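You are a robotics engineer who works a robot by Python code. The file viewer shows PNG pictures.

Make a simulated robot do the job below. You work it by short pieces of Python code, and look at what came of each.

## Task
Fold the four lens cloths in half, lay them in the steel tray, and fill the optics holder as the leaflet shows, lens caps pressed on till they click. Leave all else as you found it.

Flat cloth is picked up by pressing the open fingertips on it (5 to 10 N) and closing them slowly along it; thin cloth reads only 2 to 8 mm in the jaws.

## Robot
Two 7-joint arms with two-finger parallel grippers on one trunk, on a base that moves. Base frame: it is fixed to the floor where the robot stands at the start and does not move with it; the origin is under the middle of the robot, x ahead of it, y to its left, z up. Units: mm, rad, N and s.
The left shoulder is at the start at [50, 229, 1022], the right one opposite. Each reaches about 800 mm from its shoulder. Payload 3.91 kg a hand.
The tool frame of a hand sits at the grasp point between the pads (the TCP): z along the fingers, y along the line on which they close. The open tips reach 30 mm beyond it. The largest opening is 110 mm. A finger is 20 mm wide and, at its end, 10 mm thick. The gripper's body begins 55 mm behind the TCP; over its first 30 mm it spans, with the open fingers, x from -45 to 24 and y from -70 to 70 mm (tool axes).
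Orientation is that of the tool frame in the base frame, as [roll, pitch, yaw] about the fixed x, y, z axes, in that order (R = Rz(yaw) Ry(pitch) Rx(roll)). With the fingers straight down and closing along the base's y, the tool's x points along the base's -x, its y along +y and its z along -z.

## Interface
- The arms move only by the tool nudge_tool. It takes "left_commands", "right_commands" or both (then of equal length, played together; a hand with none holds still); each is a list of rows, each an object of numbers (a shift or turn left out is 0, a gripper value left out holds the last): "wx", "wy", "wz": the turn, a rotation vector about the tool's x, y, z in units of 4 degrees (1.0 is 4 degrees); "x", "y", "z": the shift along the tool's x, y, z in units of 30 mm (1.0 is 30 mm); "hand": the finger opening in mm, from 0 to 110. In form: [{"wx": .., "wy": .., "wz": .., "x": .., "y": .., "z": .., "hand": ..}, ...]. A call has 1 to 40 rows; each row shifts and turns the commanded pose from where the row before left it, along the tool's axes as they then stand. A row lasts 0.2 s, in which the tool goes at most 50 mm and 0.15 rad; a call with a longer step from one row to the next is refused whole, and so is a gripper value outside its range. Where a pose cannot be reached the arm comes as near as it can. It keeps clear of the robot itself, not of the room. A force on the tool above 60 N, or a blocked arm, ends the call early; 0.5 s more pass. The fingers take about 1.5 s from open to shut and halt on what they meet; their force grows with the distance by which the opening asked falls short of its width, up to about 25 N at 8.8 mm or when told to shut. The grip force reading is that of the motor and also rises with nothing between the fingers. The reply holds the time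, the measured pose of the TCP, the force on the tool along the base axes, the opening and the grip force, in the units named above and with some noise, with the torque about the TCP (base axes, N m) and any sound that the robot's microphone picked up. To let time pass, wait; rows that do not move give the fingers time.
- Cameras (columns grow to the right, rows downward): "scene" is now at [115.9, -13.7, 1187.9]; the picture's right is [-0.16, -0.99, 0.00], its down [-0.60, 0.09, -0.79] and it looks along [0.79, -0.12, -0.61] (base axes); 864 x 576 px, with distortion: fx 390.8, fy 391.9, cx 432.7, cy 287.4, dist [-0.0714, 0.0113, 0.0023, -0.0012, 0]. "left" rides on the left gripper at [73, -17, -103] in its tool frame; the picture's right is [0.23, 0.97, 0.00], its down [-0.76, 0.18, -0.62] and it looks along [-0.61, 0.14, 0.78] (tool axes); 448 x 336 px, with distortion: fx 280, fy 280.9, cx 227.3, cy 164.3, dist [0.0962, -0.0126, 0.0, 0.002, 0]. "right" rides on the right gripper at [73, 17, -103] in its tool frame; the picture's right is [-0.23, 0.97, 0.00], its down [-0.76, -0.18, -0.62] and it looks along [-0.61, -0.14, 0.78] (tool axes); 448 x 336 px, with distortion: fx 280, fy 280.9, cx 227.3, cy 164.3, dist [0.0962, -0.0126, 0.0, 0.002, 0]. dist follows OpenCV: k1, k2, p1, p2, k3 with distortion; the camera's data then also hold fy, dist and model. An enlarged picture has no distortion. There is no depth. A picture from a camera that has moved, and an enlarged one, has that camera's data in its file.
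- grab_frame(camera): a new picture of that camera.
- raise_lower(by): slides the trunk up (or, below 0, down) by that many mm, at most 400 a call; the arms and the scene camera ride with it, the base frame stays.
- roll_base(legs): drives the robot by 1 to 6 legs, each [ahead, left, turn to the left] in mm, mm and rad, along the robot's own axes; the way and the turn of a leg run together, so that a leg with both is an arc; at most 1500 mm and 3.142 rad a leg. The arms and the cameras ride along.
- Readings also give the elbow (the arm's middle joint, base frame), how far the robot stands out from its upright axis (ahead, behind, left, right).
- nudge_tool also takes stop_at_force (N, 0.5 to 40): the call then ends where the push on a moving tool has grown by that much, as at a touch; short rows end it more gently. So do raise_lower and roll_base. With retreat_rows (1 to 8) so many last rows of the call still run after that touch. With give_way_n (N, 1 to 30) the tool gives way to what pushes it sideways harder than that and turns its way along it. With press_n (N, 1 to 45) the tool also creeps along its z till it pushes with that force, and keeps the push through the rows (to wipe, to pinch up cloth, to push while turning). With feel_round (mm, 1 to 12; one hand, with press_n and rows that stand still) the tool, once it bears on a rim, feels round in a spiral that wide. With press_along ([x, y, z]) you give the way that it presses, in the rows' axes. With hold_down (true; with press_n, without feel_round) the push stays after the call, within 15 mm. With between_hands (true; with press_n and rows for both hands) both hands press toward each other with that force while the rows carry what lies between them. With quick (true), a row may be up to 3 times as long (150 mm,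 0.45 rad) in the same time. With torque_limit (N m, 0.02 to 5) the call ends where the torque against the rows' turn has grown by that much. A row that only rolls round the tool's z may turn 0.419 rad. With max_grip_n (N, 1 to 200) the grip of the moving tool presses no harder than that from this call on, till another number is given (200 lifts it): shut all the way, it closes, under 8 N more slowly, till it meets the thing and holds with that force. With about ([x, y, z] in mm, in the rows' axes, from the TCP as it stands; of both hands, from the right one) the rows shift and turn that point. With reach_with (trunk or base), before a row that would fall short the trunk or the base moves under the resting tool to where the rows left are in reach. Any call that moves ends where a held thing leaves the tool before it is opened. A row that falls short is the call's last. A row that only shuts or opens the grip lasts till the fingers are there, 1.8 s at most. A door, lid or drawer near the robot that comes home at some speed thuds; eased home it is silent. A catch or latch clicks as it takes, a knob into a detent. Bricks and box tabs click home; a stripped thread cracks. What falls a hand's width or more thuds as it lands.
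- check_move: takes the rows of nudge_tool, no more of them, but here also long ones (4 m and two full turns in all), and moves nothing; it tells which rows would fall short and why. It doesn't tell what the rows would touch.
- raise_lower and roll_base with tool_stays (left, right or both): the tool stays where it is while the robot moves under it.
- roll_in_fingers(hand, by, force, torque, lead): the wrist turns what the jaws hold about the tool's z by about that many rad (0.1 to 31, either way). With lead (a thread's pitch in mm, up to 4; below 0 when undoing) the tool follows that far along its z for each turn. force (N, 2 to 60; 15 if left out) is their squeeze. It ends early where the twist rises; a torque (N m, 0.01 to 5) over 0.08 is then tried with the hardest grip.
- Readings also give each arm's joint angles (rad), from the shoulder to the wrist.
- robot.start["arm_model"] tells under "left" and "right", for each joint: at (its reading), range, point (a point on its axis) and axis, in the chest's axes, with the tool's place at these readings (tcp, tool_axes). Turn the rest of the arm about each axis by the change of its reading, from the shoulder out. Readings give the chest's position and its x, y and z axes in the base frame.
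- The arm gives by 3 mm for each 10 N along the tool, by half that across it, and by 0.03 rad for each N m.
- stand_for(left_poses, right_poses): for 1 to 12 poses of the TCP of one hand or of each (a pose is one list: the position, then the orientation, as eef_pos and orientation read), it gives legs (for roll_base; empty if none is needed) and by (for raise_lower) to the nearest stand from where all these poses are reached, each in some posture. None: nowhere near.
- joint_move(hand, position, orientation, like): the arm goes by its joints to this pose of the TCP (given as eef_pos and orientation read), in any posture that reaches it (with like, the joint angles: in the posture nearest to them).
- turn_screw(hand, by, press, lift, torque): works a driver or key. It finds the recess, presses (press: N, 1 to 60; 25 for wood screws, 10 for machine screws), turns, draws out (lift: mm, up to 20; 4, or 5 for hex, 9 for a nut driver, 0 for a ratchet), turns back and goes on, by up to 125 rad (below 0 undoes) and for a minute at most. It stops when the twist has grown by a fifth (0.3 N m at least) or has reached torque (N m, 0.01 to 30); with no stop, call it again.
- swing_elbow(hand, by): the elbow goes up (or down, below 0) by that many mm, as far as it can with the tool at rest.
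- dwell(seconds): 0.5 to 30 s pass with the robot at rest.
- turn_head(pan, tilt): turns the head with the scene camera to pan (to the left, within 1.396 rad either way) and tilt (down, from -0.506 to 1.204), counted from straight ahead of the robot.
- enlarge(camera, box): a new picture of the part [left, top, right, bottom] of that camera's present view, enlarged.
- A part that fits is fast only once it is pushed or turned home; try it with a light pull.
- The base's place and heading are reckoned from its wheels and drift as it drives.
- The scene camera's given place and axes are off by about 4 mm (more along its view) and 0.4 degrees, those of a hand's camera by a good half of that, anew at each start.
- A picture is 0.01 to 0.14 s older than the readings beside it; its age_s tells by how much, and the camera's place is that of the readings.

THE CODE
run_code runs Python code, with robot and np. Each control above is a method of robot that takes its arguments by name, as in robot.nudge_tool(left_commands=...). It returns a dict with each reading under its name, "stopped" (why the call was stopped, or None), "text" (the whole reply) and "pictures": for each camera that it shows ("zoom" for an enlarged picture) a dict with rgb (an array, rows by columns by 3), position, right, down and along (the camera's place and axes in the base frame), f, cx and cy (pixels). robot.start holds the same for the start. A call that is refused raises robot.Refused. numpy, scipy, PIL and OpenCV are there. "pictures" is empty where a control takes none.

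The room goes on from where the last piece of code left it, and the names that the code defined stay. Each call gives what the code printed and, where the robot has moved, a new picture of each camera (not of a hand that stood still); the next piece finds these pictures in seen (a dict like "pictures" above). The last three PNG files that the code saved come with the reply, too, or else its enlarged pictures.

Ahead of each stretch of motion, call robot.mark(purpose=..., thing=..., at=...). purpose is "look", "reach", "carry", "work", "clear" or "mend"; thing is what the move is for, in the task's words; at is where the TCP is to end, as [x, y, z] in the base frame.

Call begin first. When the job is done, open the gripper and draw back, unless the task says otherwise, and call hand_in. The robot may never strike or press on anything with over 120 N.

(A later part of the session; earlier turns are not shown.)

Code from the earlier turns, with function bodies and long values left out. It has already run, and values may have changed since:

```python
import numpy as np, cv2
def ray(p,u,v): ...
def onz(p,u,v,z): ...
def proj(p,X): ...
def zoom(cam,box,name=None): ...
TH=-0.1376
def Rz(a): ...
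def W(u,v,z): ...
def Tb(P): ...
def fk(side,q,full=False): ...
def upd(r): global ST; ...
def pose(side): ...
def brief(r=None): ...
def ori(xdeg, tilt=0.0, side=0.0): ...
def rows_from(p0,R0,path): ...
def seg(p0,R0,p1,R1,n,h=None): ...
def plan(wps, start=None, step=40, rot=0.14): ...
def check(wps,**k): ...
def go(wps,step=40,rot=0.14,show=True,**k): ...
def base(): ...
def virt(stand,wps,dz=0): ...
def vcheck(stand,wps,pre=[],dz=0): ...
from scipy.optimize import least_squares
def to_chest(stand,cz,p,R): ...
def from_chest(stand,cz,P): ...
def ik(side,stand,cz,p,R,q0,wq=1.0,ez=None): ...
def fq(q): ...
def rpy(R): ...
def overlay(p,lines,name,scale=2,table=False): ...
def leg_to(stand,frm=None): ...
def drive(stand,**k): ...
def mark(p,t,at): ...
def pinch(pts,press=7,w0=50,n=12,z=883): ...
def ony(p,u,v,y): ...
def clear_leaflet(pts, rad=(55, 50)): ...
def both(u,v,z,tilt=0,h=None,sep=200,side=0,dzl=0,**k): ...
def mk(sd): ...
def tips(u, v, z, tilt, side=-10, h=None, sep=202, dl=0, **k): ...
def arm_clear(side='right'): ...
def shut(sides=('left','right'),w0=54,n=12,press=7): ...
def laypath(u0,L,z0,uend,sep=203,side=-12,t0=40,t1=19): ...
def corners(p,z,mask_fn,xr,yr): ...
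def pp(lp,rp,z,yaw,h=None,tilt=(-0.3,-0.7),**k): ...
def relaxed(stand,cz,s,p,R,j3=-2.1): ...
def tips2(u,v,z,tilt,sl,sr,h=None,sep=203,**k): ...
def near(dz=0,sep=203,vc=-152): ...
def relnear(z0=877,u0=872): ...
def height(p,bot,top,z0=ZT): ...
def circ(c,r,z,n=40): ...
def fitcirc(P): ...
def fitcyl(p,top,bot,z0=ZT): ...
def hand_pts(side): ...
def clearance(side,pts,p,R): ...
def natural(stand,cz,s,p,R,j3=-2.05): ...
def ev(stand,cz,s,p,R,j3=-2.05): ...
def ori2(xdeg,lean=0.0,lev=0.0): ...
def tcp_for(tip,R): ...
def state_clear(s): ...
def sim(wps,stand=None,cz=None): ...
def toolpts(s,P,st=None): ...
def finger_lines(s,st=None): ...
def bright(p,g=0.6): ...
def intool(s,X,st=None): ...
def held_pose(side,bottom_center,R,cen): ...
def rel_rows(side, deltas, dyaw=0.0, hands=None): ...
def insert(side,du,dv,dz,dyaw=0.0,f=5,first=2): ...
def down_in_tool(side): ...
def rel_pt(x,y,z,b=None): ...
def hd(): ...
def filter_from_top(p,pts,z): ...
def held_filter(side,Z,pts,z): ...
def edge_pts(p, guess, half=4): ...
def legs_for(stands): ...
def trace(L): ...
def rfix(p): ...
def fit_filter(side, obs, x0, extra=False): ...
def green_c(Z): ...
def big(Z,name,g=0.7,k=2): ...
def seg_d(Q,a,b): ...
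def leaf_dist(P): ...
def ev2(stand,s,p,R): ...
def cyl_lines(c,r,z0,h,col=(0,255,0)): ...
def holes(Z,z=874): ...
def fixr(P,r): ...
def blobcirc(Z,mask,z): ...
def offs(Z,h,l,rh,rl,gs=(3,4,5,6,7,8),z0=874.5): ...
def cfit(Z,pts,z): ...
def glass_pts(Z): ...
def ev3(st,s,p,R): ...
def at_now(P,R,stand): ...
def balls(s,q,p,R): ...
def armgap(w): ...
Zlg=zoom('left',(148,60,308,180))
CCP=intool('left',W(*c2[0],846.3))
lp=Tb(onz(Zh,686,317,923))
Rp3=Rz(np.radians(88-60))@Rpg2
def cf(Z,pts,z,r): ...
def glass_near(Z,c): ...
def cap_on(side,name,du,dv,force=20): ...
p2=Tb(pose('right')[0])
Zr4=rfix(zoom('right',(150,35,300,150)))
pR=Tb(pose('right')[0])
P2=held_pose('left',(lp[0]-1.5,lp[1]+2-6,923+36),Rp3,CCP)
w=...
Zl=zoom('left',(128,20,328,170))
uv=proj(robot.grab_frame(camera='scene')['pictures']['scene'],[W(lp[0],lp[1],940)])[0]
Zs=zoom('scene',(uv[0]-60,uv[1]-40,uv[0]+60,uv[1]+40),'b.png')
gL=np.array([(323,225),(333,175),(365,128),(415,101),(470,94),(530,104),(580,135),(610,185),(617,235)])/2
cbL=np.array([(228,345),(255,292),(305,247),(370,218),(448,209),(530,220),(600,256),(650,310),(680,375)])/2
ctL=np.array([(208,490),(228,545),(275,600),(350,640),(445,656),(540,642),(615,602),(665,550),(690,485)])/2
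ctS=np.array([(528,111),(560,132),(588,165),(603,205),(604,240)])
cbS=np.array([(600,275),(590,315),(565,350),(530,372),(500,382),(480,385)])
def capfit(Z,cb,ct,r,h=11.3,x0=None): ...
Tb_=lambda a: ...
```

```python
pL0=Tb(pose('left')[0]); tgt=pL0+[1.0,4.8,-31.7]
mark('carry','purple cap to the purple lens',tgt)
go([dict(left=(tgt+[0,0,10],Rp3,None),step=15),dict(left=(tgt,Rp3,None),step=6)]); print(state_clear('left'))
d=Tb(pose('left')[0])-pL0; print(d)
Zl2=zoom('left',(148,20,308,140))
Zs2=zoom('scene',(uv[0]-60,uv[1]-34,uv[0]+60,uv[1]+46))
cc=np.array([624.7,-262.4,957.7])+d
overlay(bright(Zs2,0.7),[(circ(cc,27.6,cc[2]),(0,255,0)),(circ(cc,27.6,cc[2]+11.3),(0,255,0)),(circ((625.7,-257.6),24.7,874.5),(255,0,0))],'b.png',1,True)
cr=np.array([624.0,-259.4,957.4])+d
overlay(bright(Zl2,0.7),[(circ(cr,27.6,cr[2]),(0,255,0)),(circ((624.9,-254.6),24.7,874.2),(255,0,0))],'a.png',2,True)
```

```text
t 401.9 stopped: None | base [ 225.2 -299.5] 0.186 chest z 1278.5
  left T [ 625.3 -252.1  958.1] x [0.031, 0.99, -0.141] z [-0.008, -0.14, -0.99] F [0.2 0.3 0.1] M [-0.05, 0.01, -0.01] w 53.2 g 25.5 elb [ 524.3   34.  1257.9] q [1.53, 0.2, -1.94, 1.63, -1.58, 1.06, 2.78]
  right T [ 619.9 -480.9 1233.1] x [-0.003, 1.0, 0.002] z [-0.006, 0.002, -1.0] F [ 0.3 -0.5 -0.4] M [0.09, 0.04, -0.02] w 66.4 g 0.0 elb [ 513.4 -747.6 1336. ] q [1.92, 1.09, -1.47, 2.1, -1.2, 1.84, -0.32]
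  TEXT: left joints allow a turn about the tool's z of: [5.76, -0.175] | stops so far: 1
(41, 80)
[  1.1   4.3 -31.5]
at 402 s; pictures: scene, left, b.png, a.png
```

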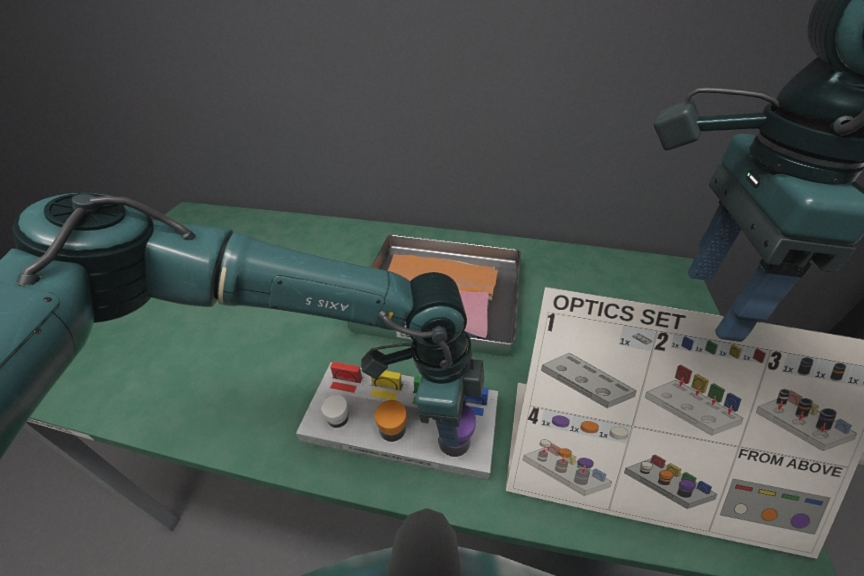

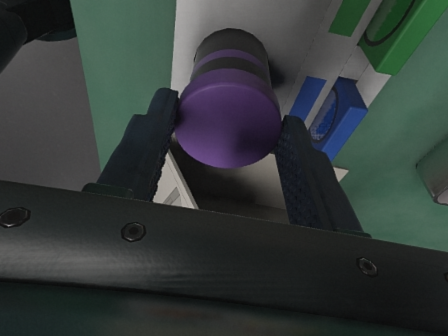

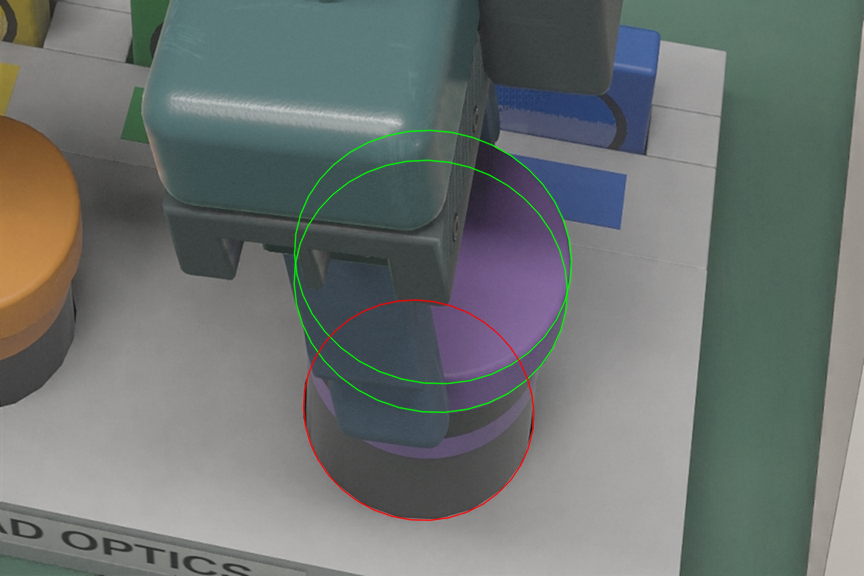

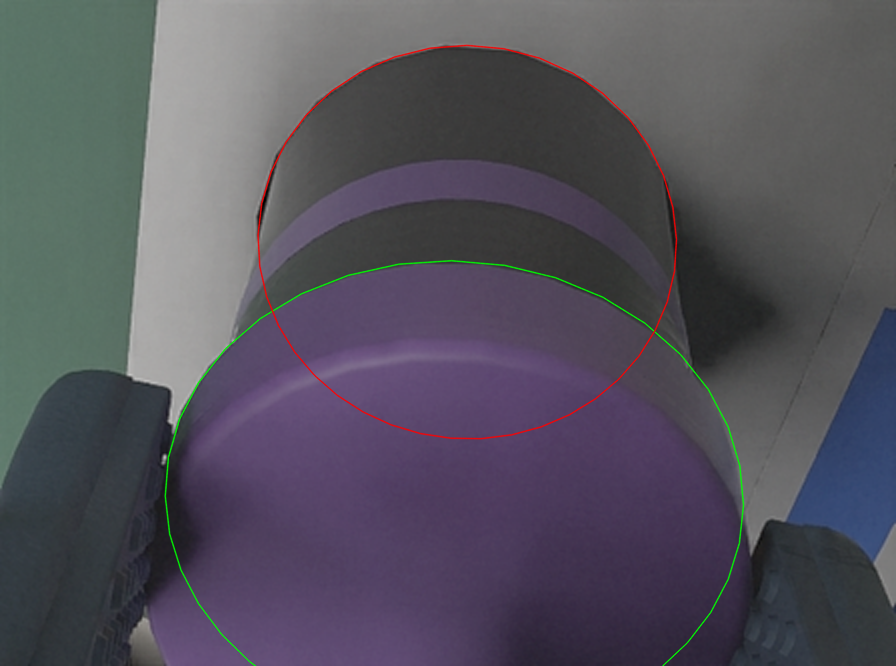

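```python
ok=cap_on('left','purple',-0.1,0.2); print(ok,state_clear('left'))
Zl3=zoom('left',(148,40,308,175)); big(Zl3,'a.png')
Zs3=zoom('scene',(uv[0]-60,uv[1]-34,uv[0]+60,uv[1]+46),'b.png')
```

```text
slid [ 0.5  0.6 -9.8] stopped in row 9 (left hand): the force on the tool changed by as much as was asked; the commanded pose now lies on the row's line, as far along as the tool got []
t 405.5 stopped: None | base [ 225.2 -299.5] 0.186 chest z 1278.5
  left T [ 625.5 -251.6  946.9] x [0.031, 0.989, -0.143] z [-0.006, -0.142, -0.99] F [-2.8  3.7 20.3] M [0.02, 0.15, -0.03] w 53.2 g 24.9 elb [ 524.5   32.2 1250.1] q [1.5, 0.19, -1.95, 1.61, -1.6, 1.05, 2.77]
  right T [ 618.3 -480.4 1233.5] x [-0.003, 1.0, 0.002] z [-0.004, 0.002, -1.0] F [-0.  -0.4 -0.5] M [0.07, 0.01, -0.02] w 66.4 g 0.0 elb [ 513.4 -747.6 1336. ] q [1.92, 1.09, -1.47, 2.1, -1.21, 1.84, -0.32]
  TEXT: left joints allow a turn about the tool's z of: [5.76, -0.175] | heard: snap | stops so far: 1
pressed [-0.3 -0.  -1.4]
True (39, 77)
at 406 s; pictures: scene, left, a.png, b.png
```

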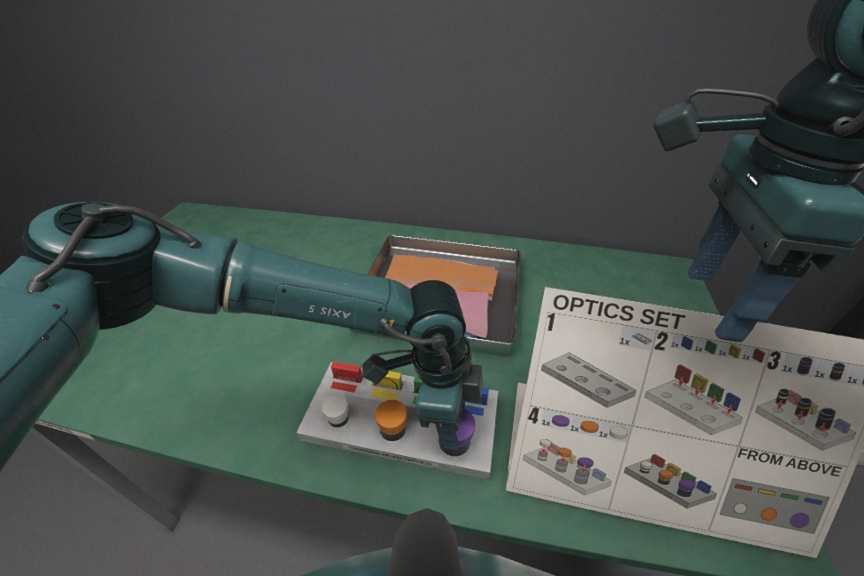

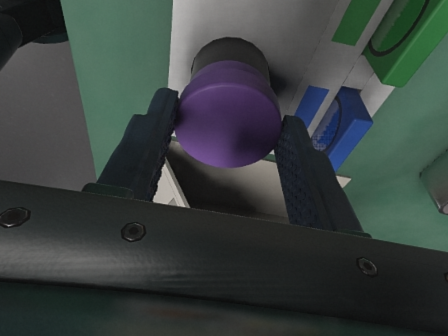

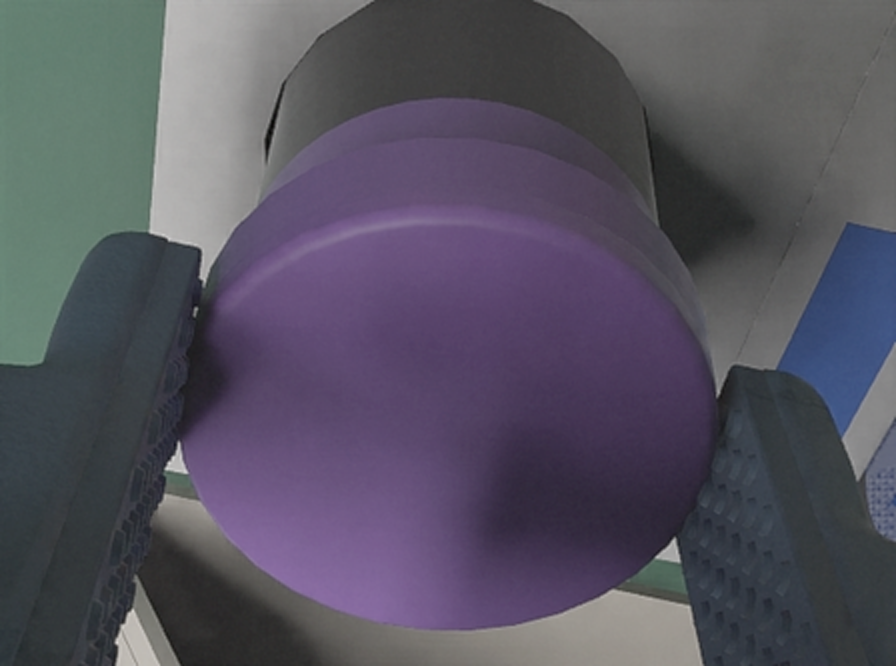

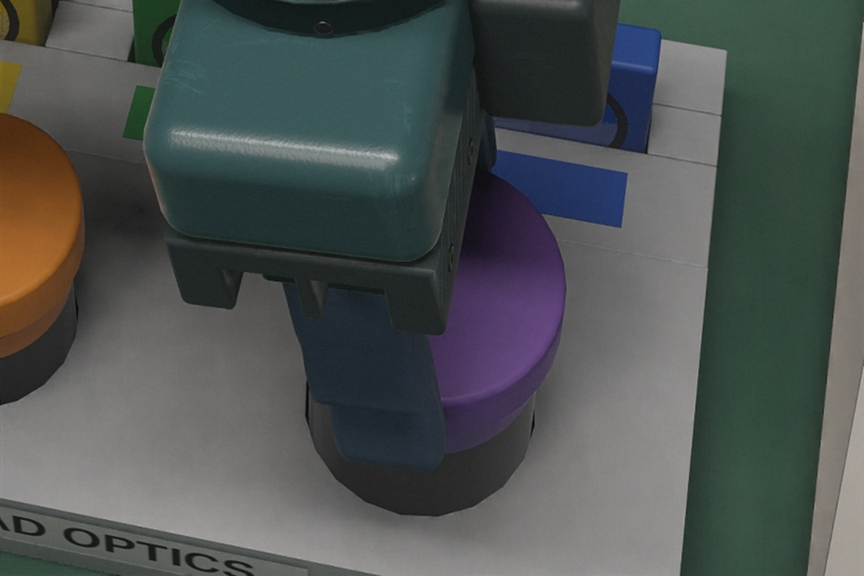

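```python
p2=Tb(pose('left')[0])
mark('work','light pull on the purple cap',p2+[0,0,3])
r=upd(robot.nudge_tool(**rel_rows('left',[(0,0,4),(0,0,8),(0,0,11.5),(0,0,11.5)]))); brief(); print(Tb(pose('left')[0])-p2)
Zl4=zoom('left',(148,25,308,160)); big(Zl4,'a.png')
```

```text
t 406.5 stopped: None | base [ 225.2 -299.5] 0.186 chest z 1278.1
  left T [ 625.4 -251.5  949.3] x [0.031, 0.99, -0.139] z [-0.008, -0.138, -0.99] F [ 0.5  0.1 -2.3] M [-0.01, 0.07, -0.01] w 53.2 g 24.8 elb [ 524.4   33.2 1252.1] q [1.51, 0.2, -1.95, 1.62, -1.6, 1.05, 2.78]
  right T [ 620.  -480.5 1233.5] x [-0.003, 1.0, 0.002] z [-0.006, 0.002, -1.0] F [-0.1 -0.3 -0.6] M [0.05, -0.01, -0.01] w 66.4 g 0.0 elb [ 513.4 -747.6 1336. ] q [1.93, 1.09, -1.47, 2.09, -1.2, 1.84, -0.32]
  TEXT: left joints allow a turn about the tool's z of: [5.76, -0.175] | stops so far: 1
[-0.1  0.1  2.4]
at 407 s; pictures: scene, a.png
```

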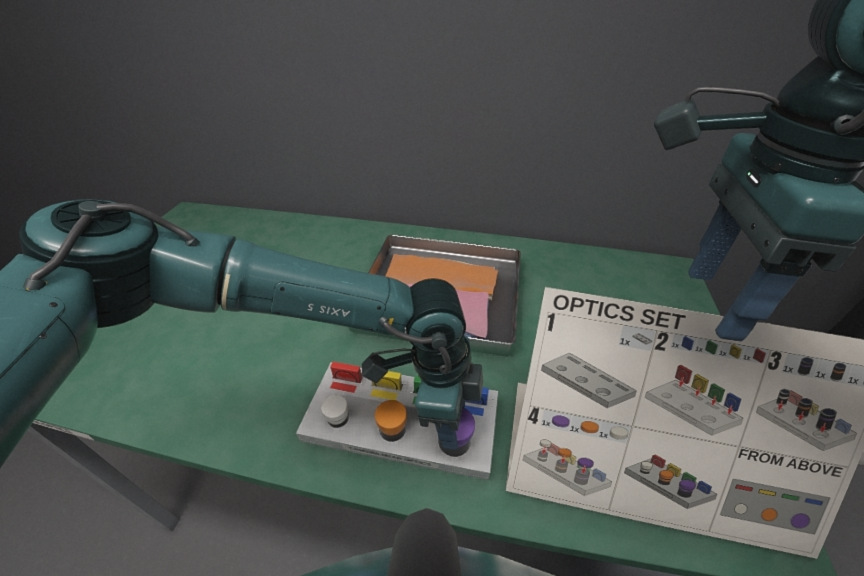

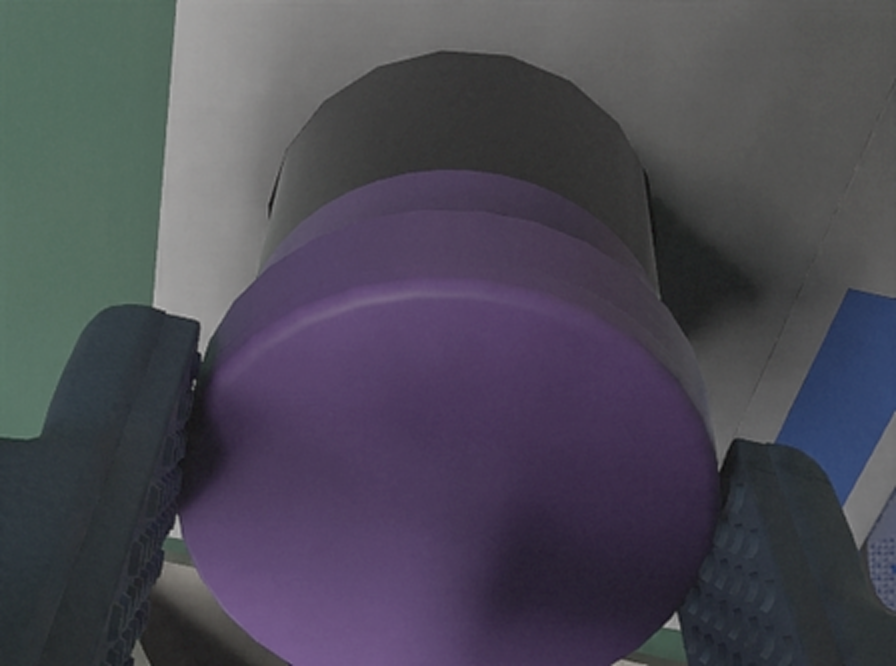

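```python
pL=Tb(pose('left')[0])
mark('clear','purple cap',(600,30,1140))
go([dict(left=(pL+[0,0,-2.3],None,None),n=1),dict(left=(None,None,None),n=1),dict(left=(None,None,70),n=1),dict(left=(pL+[0,4,32],None,72),n=2),dict(left=((618,-190,1060),None,76)),dict(left=((600,30,1140),ori2(60,-8),80))])
ps=robot.grab_frame(camera='scene')['pictures']['scene']; uv=proj(ps,[W(640,-160,890),W(985,-170,860)])
Zh=zoom('scene',(uv[0][0]-105,uv[0][1]-70,uv[0][0]+105,uv[0][1]+70)); big(Zh,'a.png',0.8)
Zt=zoom('scene',(uv[1][0]-105,uv[1][1]-65,uv[1][0]+105,uv[1][1]+75)); big(Zt,'b.png',0.8)
```

```text
t 410.1 stopped: None | base [ 225.2 -299.5] 0.186 chest z 1277.8
  left T [ 600.3   30.8 1140.1] x [0.494, 0.858, -0.143] z [-0.065, -0.127, -0.99] F [ 0.3 -0.3  0.2] M [0.03, 0.05, -0.02] w 80.2 g 0.0 elb [ 357.8  215.1 1323. ] q [1.84, 1.01, -1.76, 1.83, -1.28, 1.55, 1.67]
  right T [ 620.1 -480.8 1233. ] x [-0.002, 1.0, 0.002] z [-0.006, 0.002, -1.0] F [ 0.1 -0.4 -0.3] M [0.07, -0.0, -0.01] w 66.4 g 0.0 elb [ 513.4 -747.6 1336. ] q [1.93, 1.09, -1.47, 2.09, -1.2, 1.84, -0.32]
  TEXT: left joints allow a turn about the tool's z of: [4.712, -1.396] | stops so far: 1
at 410 s; pictures: scene, left, a.png, b.png
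```

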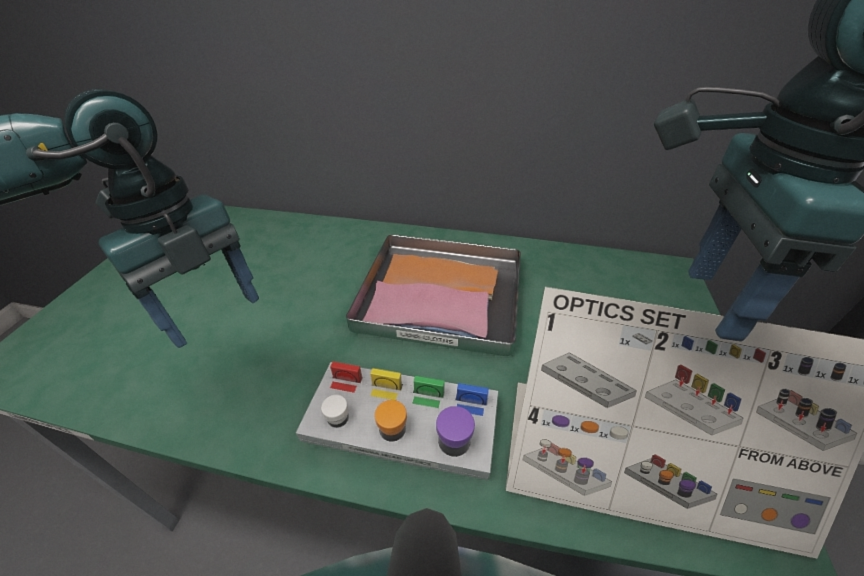

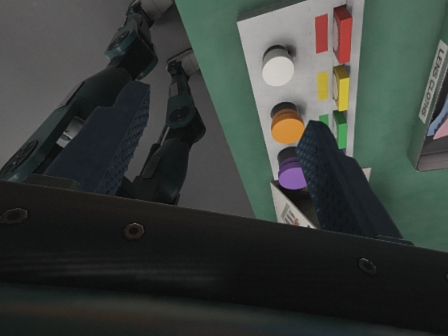

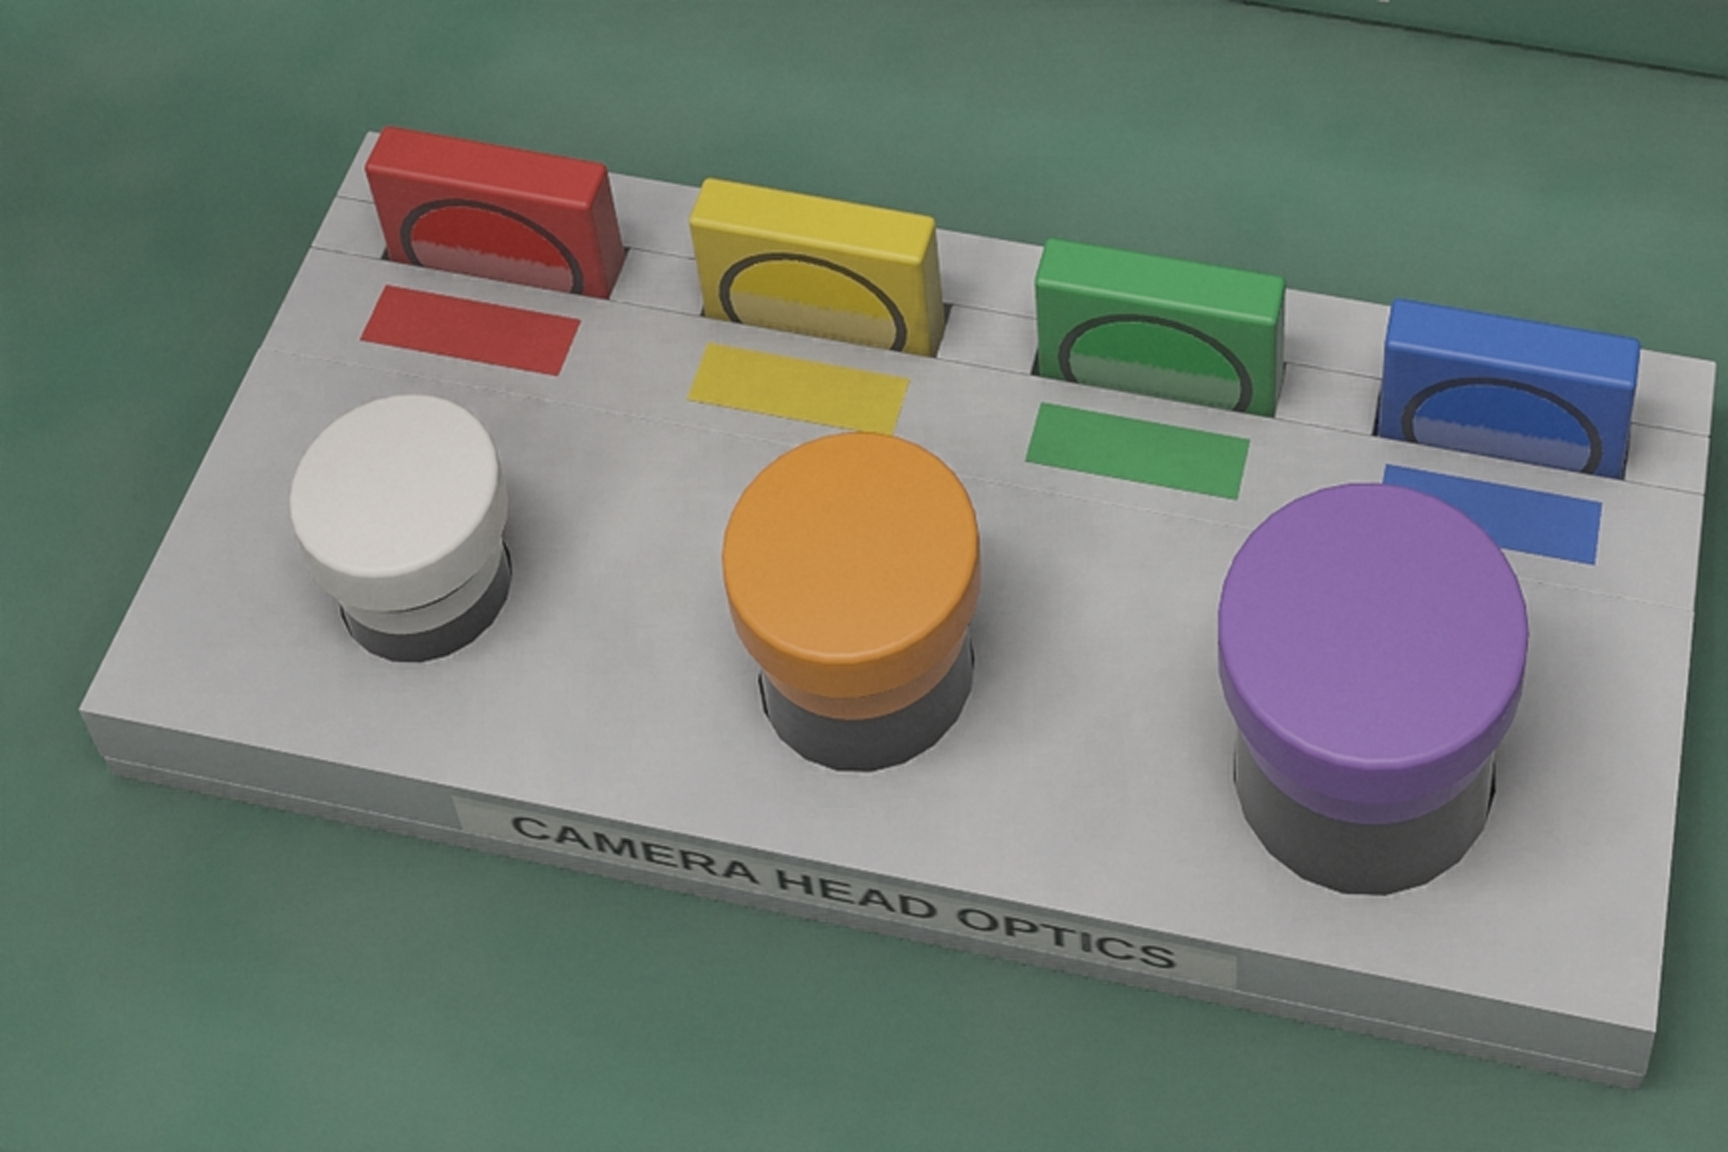

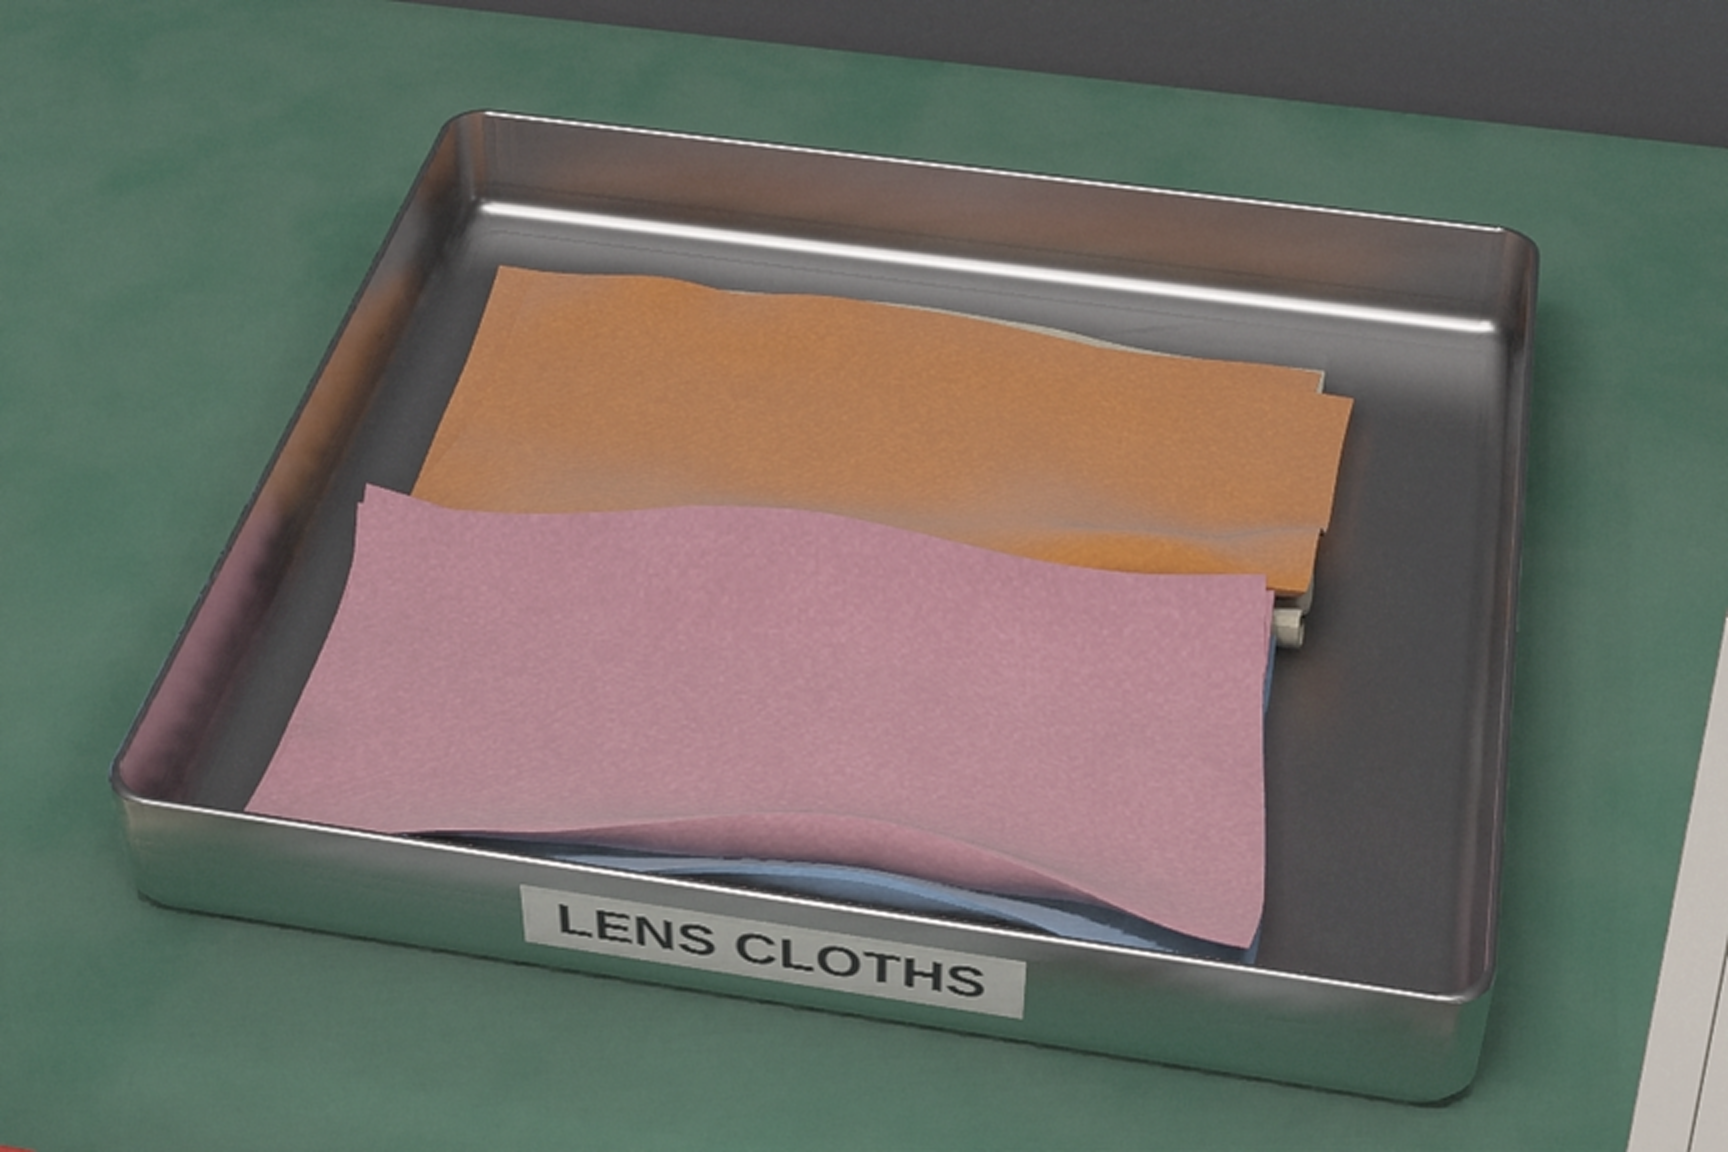

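```python
Zl=zoom('left',(200,30,380,200)); big(Zl,'a.png',0.7,2)
print(Zl['rgb'].shape)
for name,c,lt,r_,pts in[('white',(628.3,-70.5),907,19.4,[(291,503),(305,450),(350,408),(412,395),(465,410),(495,452)]),('orange',(627.6,-160.7),915,23.3,[(722,557),(740,495),(790,447),(865,432),(930,455),(968,505)]),('purple',(625.7,-257.6),923,27.3,[(1218,620),(1240,550),(1300,498),(1378,483),(1455,510),(1510,570)])]:
    P=np.array(pts)/2
    s=least_squares(lambda z: [np.linalg.norm(Tb(onz(Zh,u,v,z[0]))[:2]-c)-r_ for u,v in P],[lt+3],diff_step=1e-3)
    print(name,'cap rim over lens top',round(s.x[0]-lt,1),'resid',np.abs(s.fun).max().round(1))
```

```text
(333, 448, 3)
white cap rim over lens top 5.0 resid 0.5
orange cap rim over lens top 4.9 resid 0.8
purple cap rim over lens top 4.2 resid 0.6
at 410 s; pictures: a.png
```

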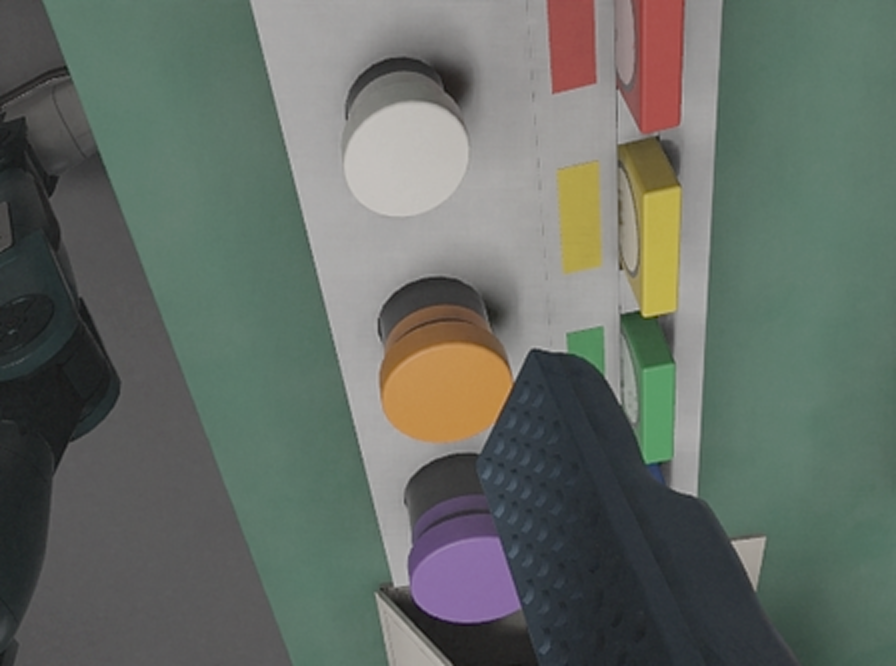

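Request:
hand_in()

```text
Handed in.
```

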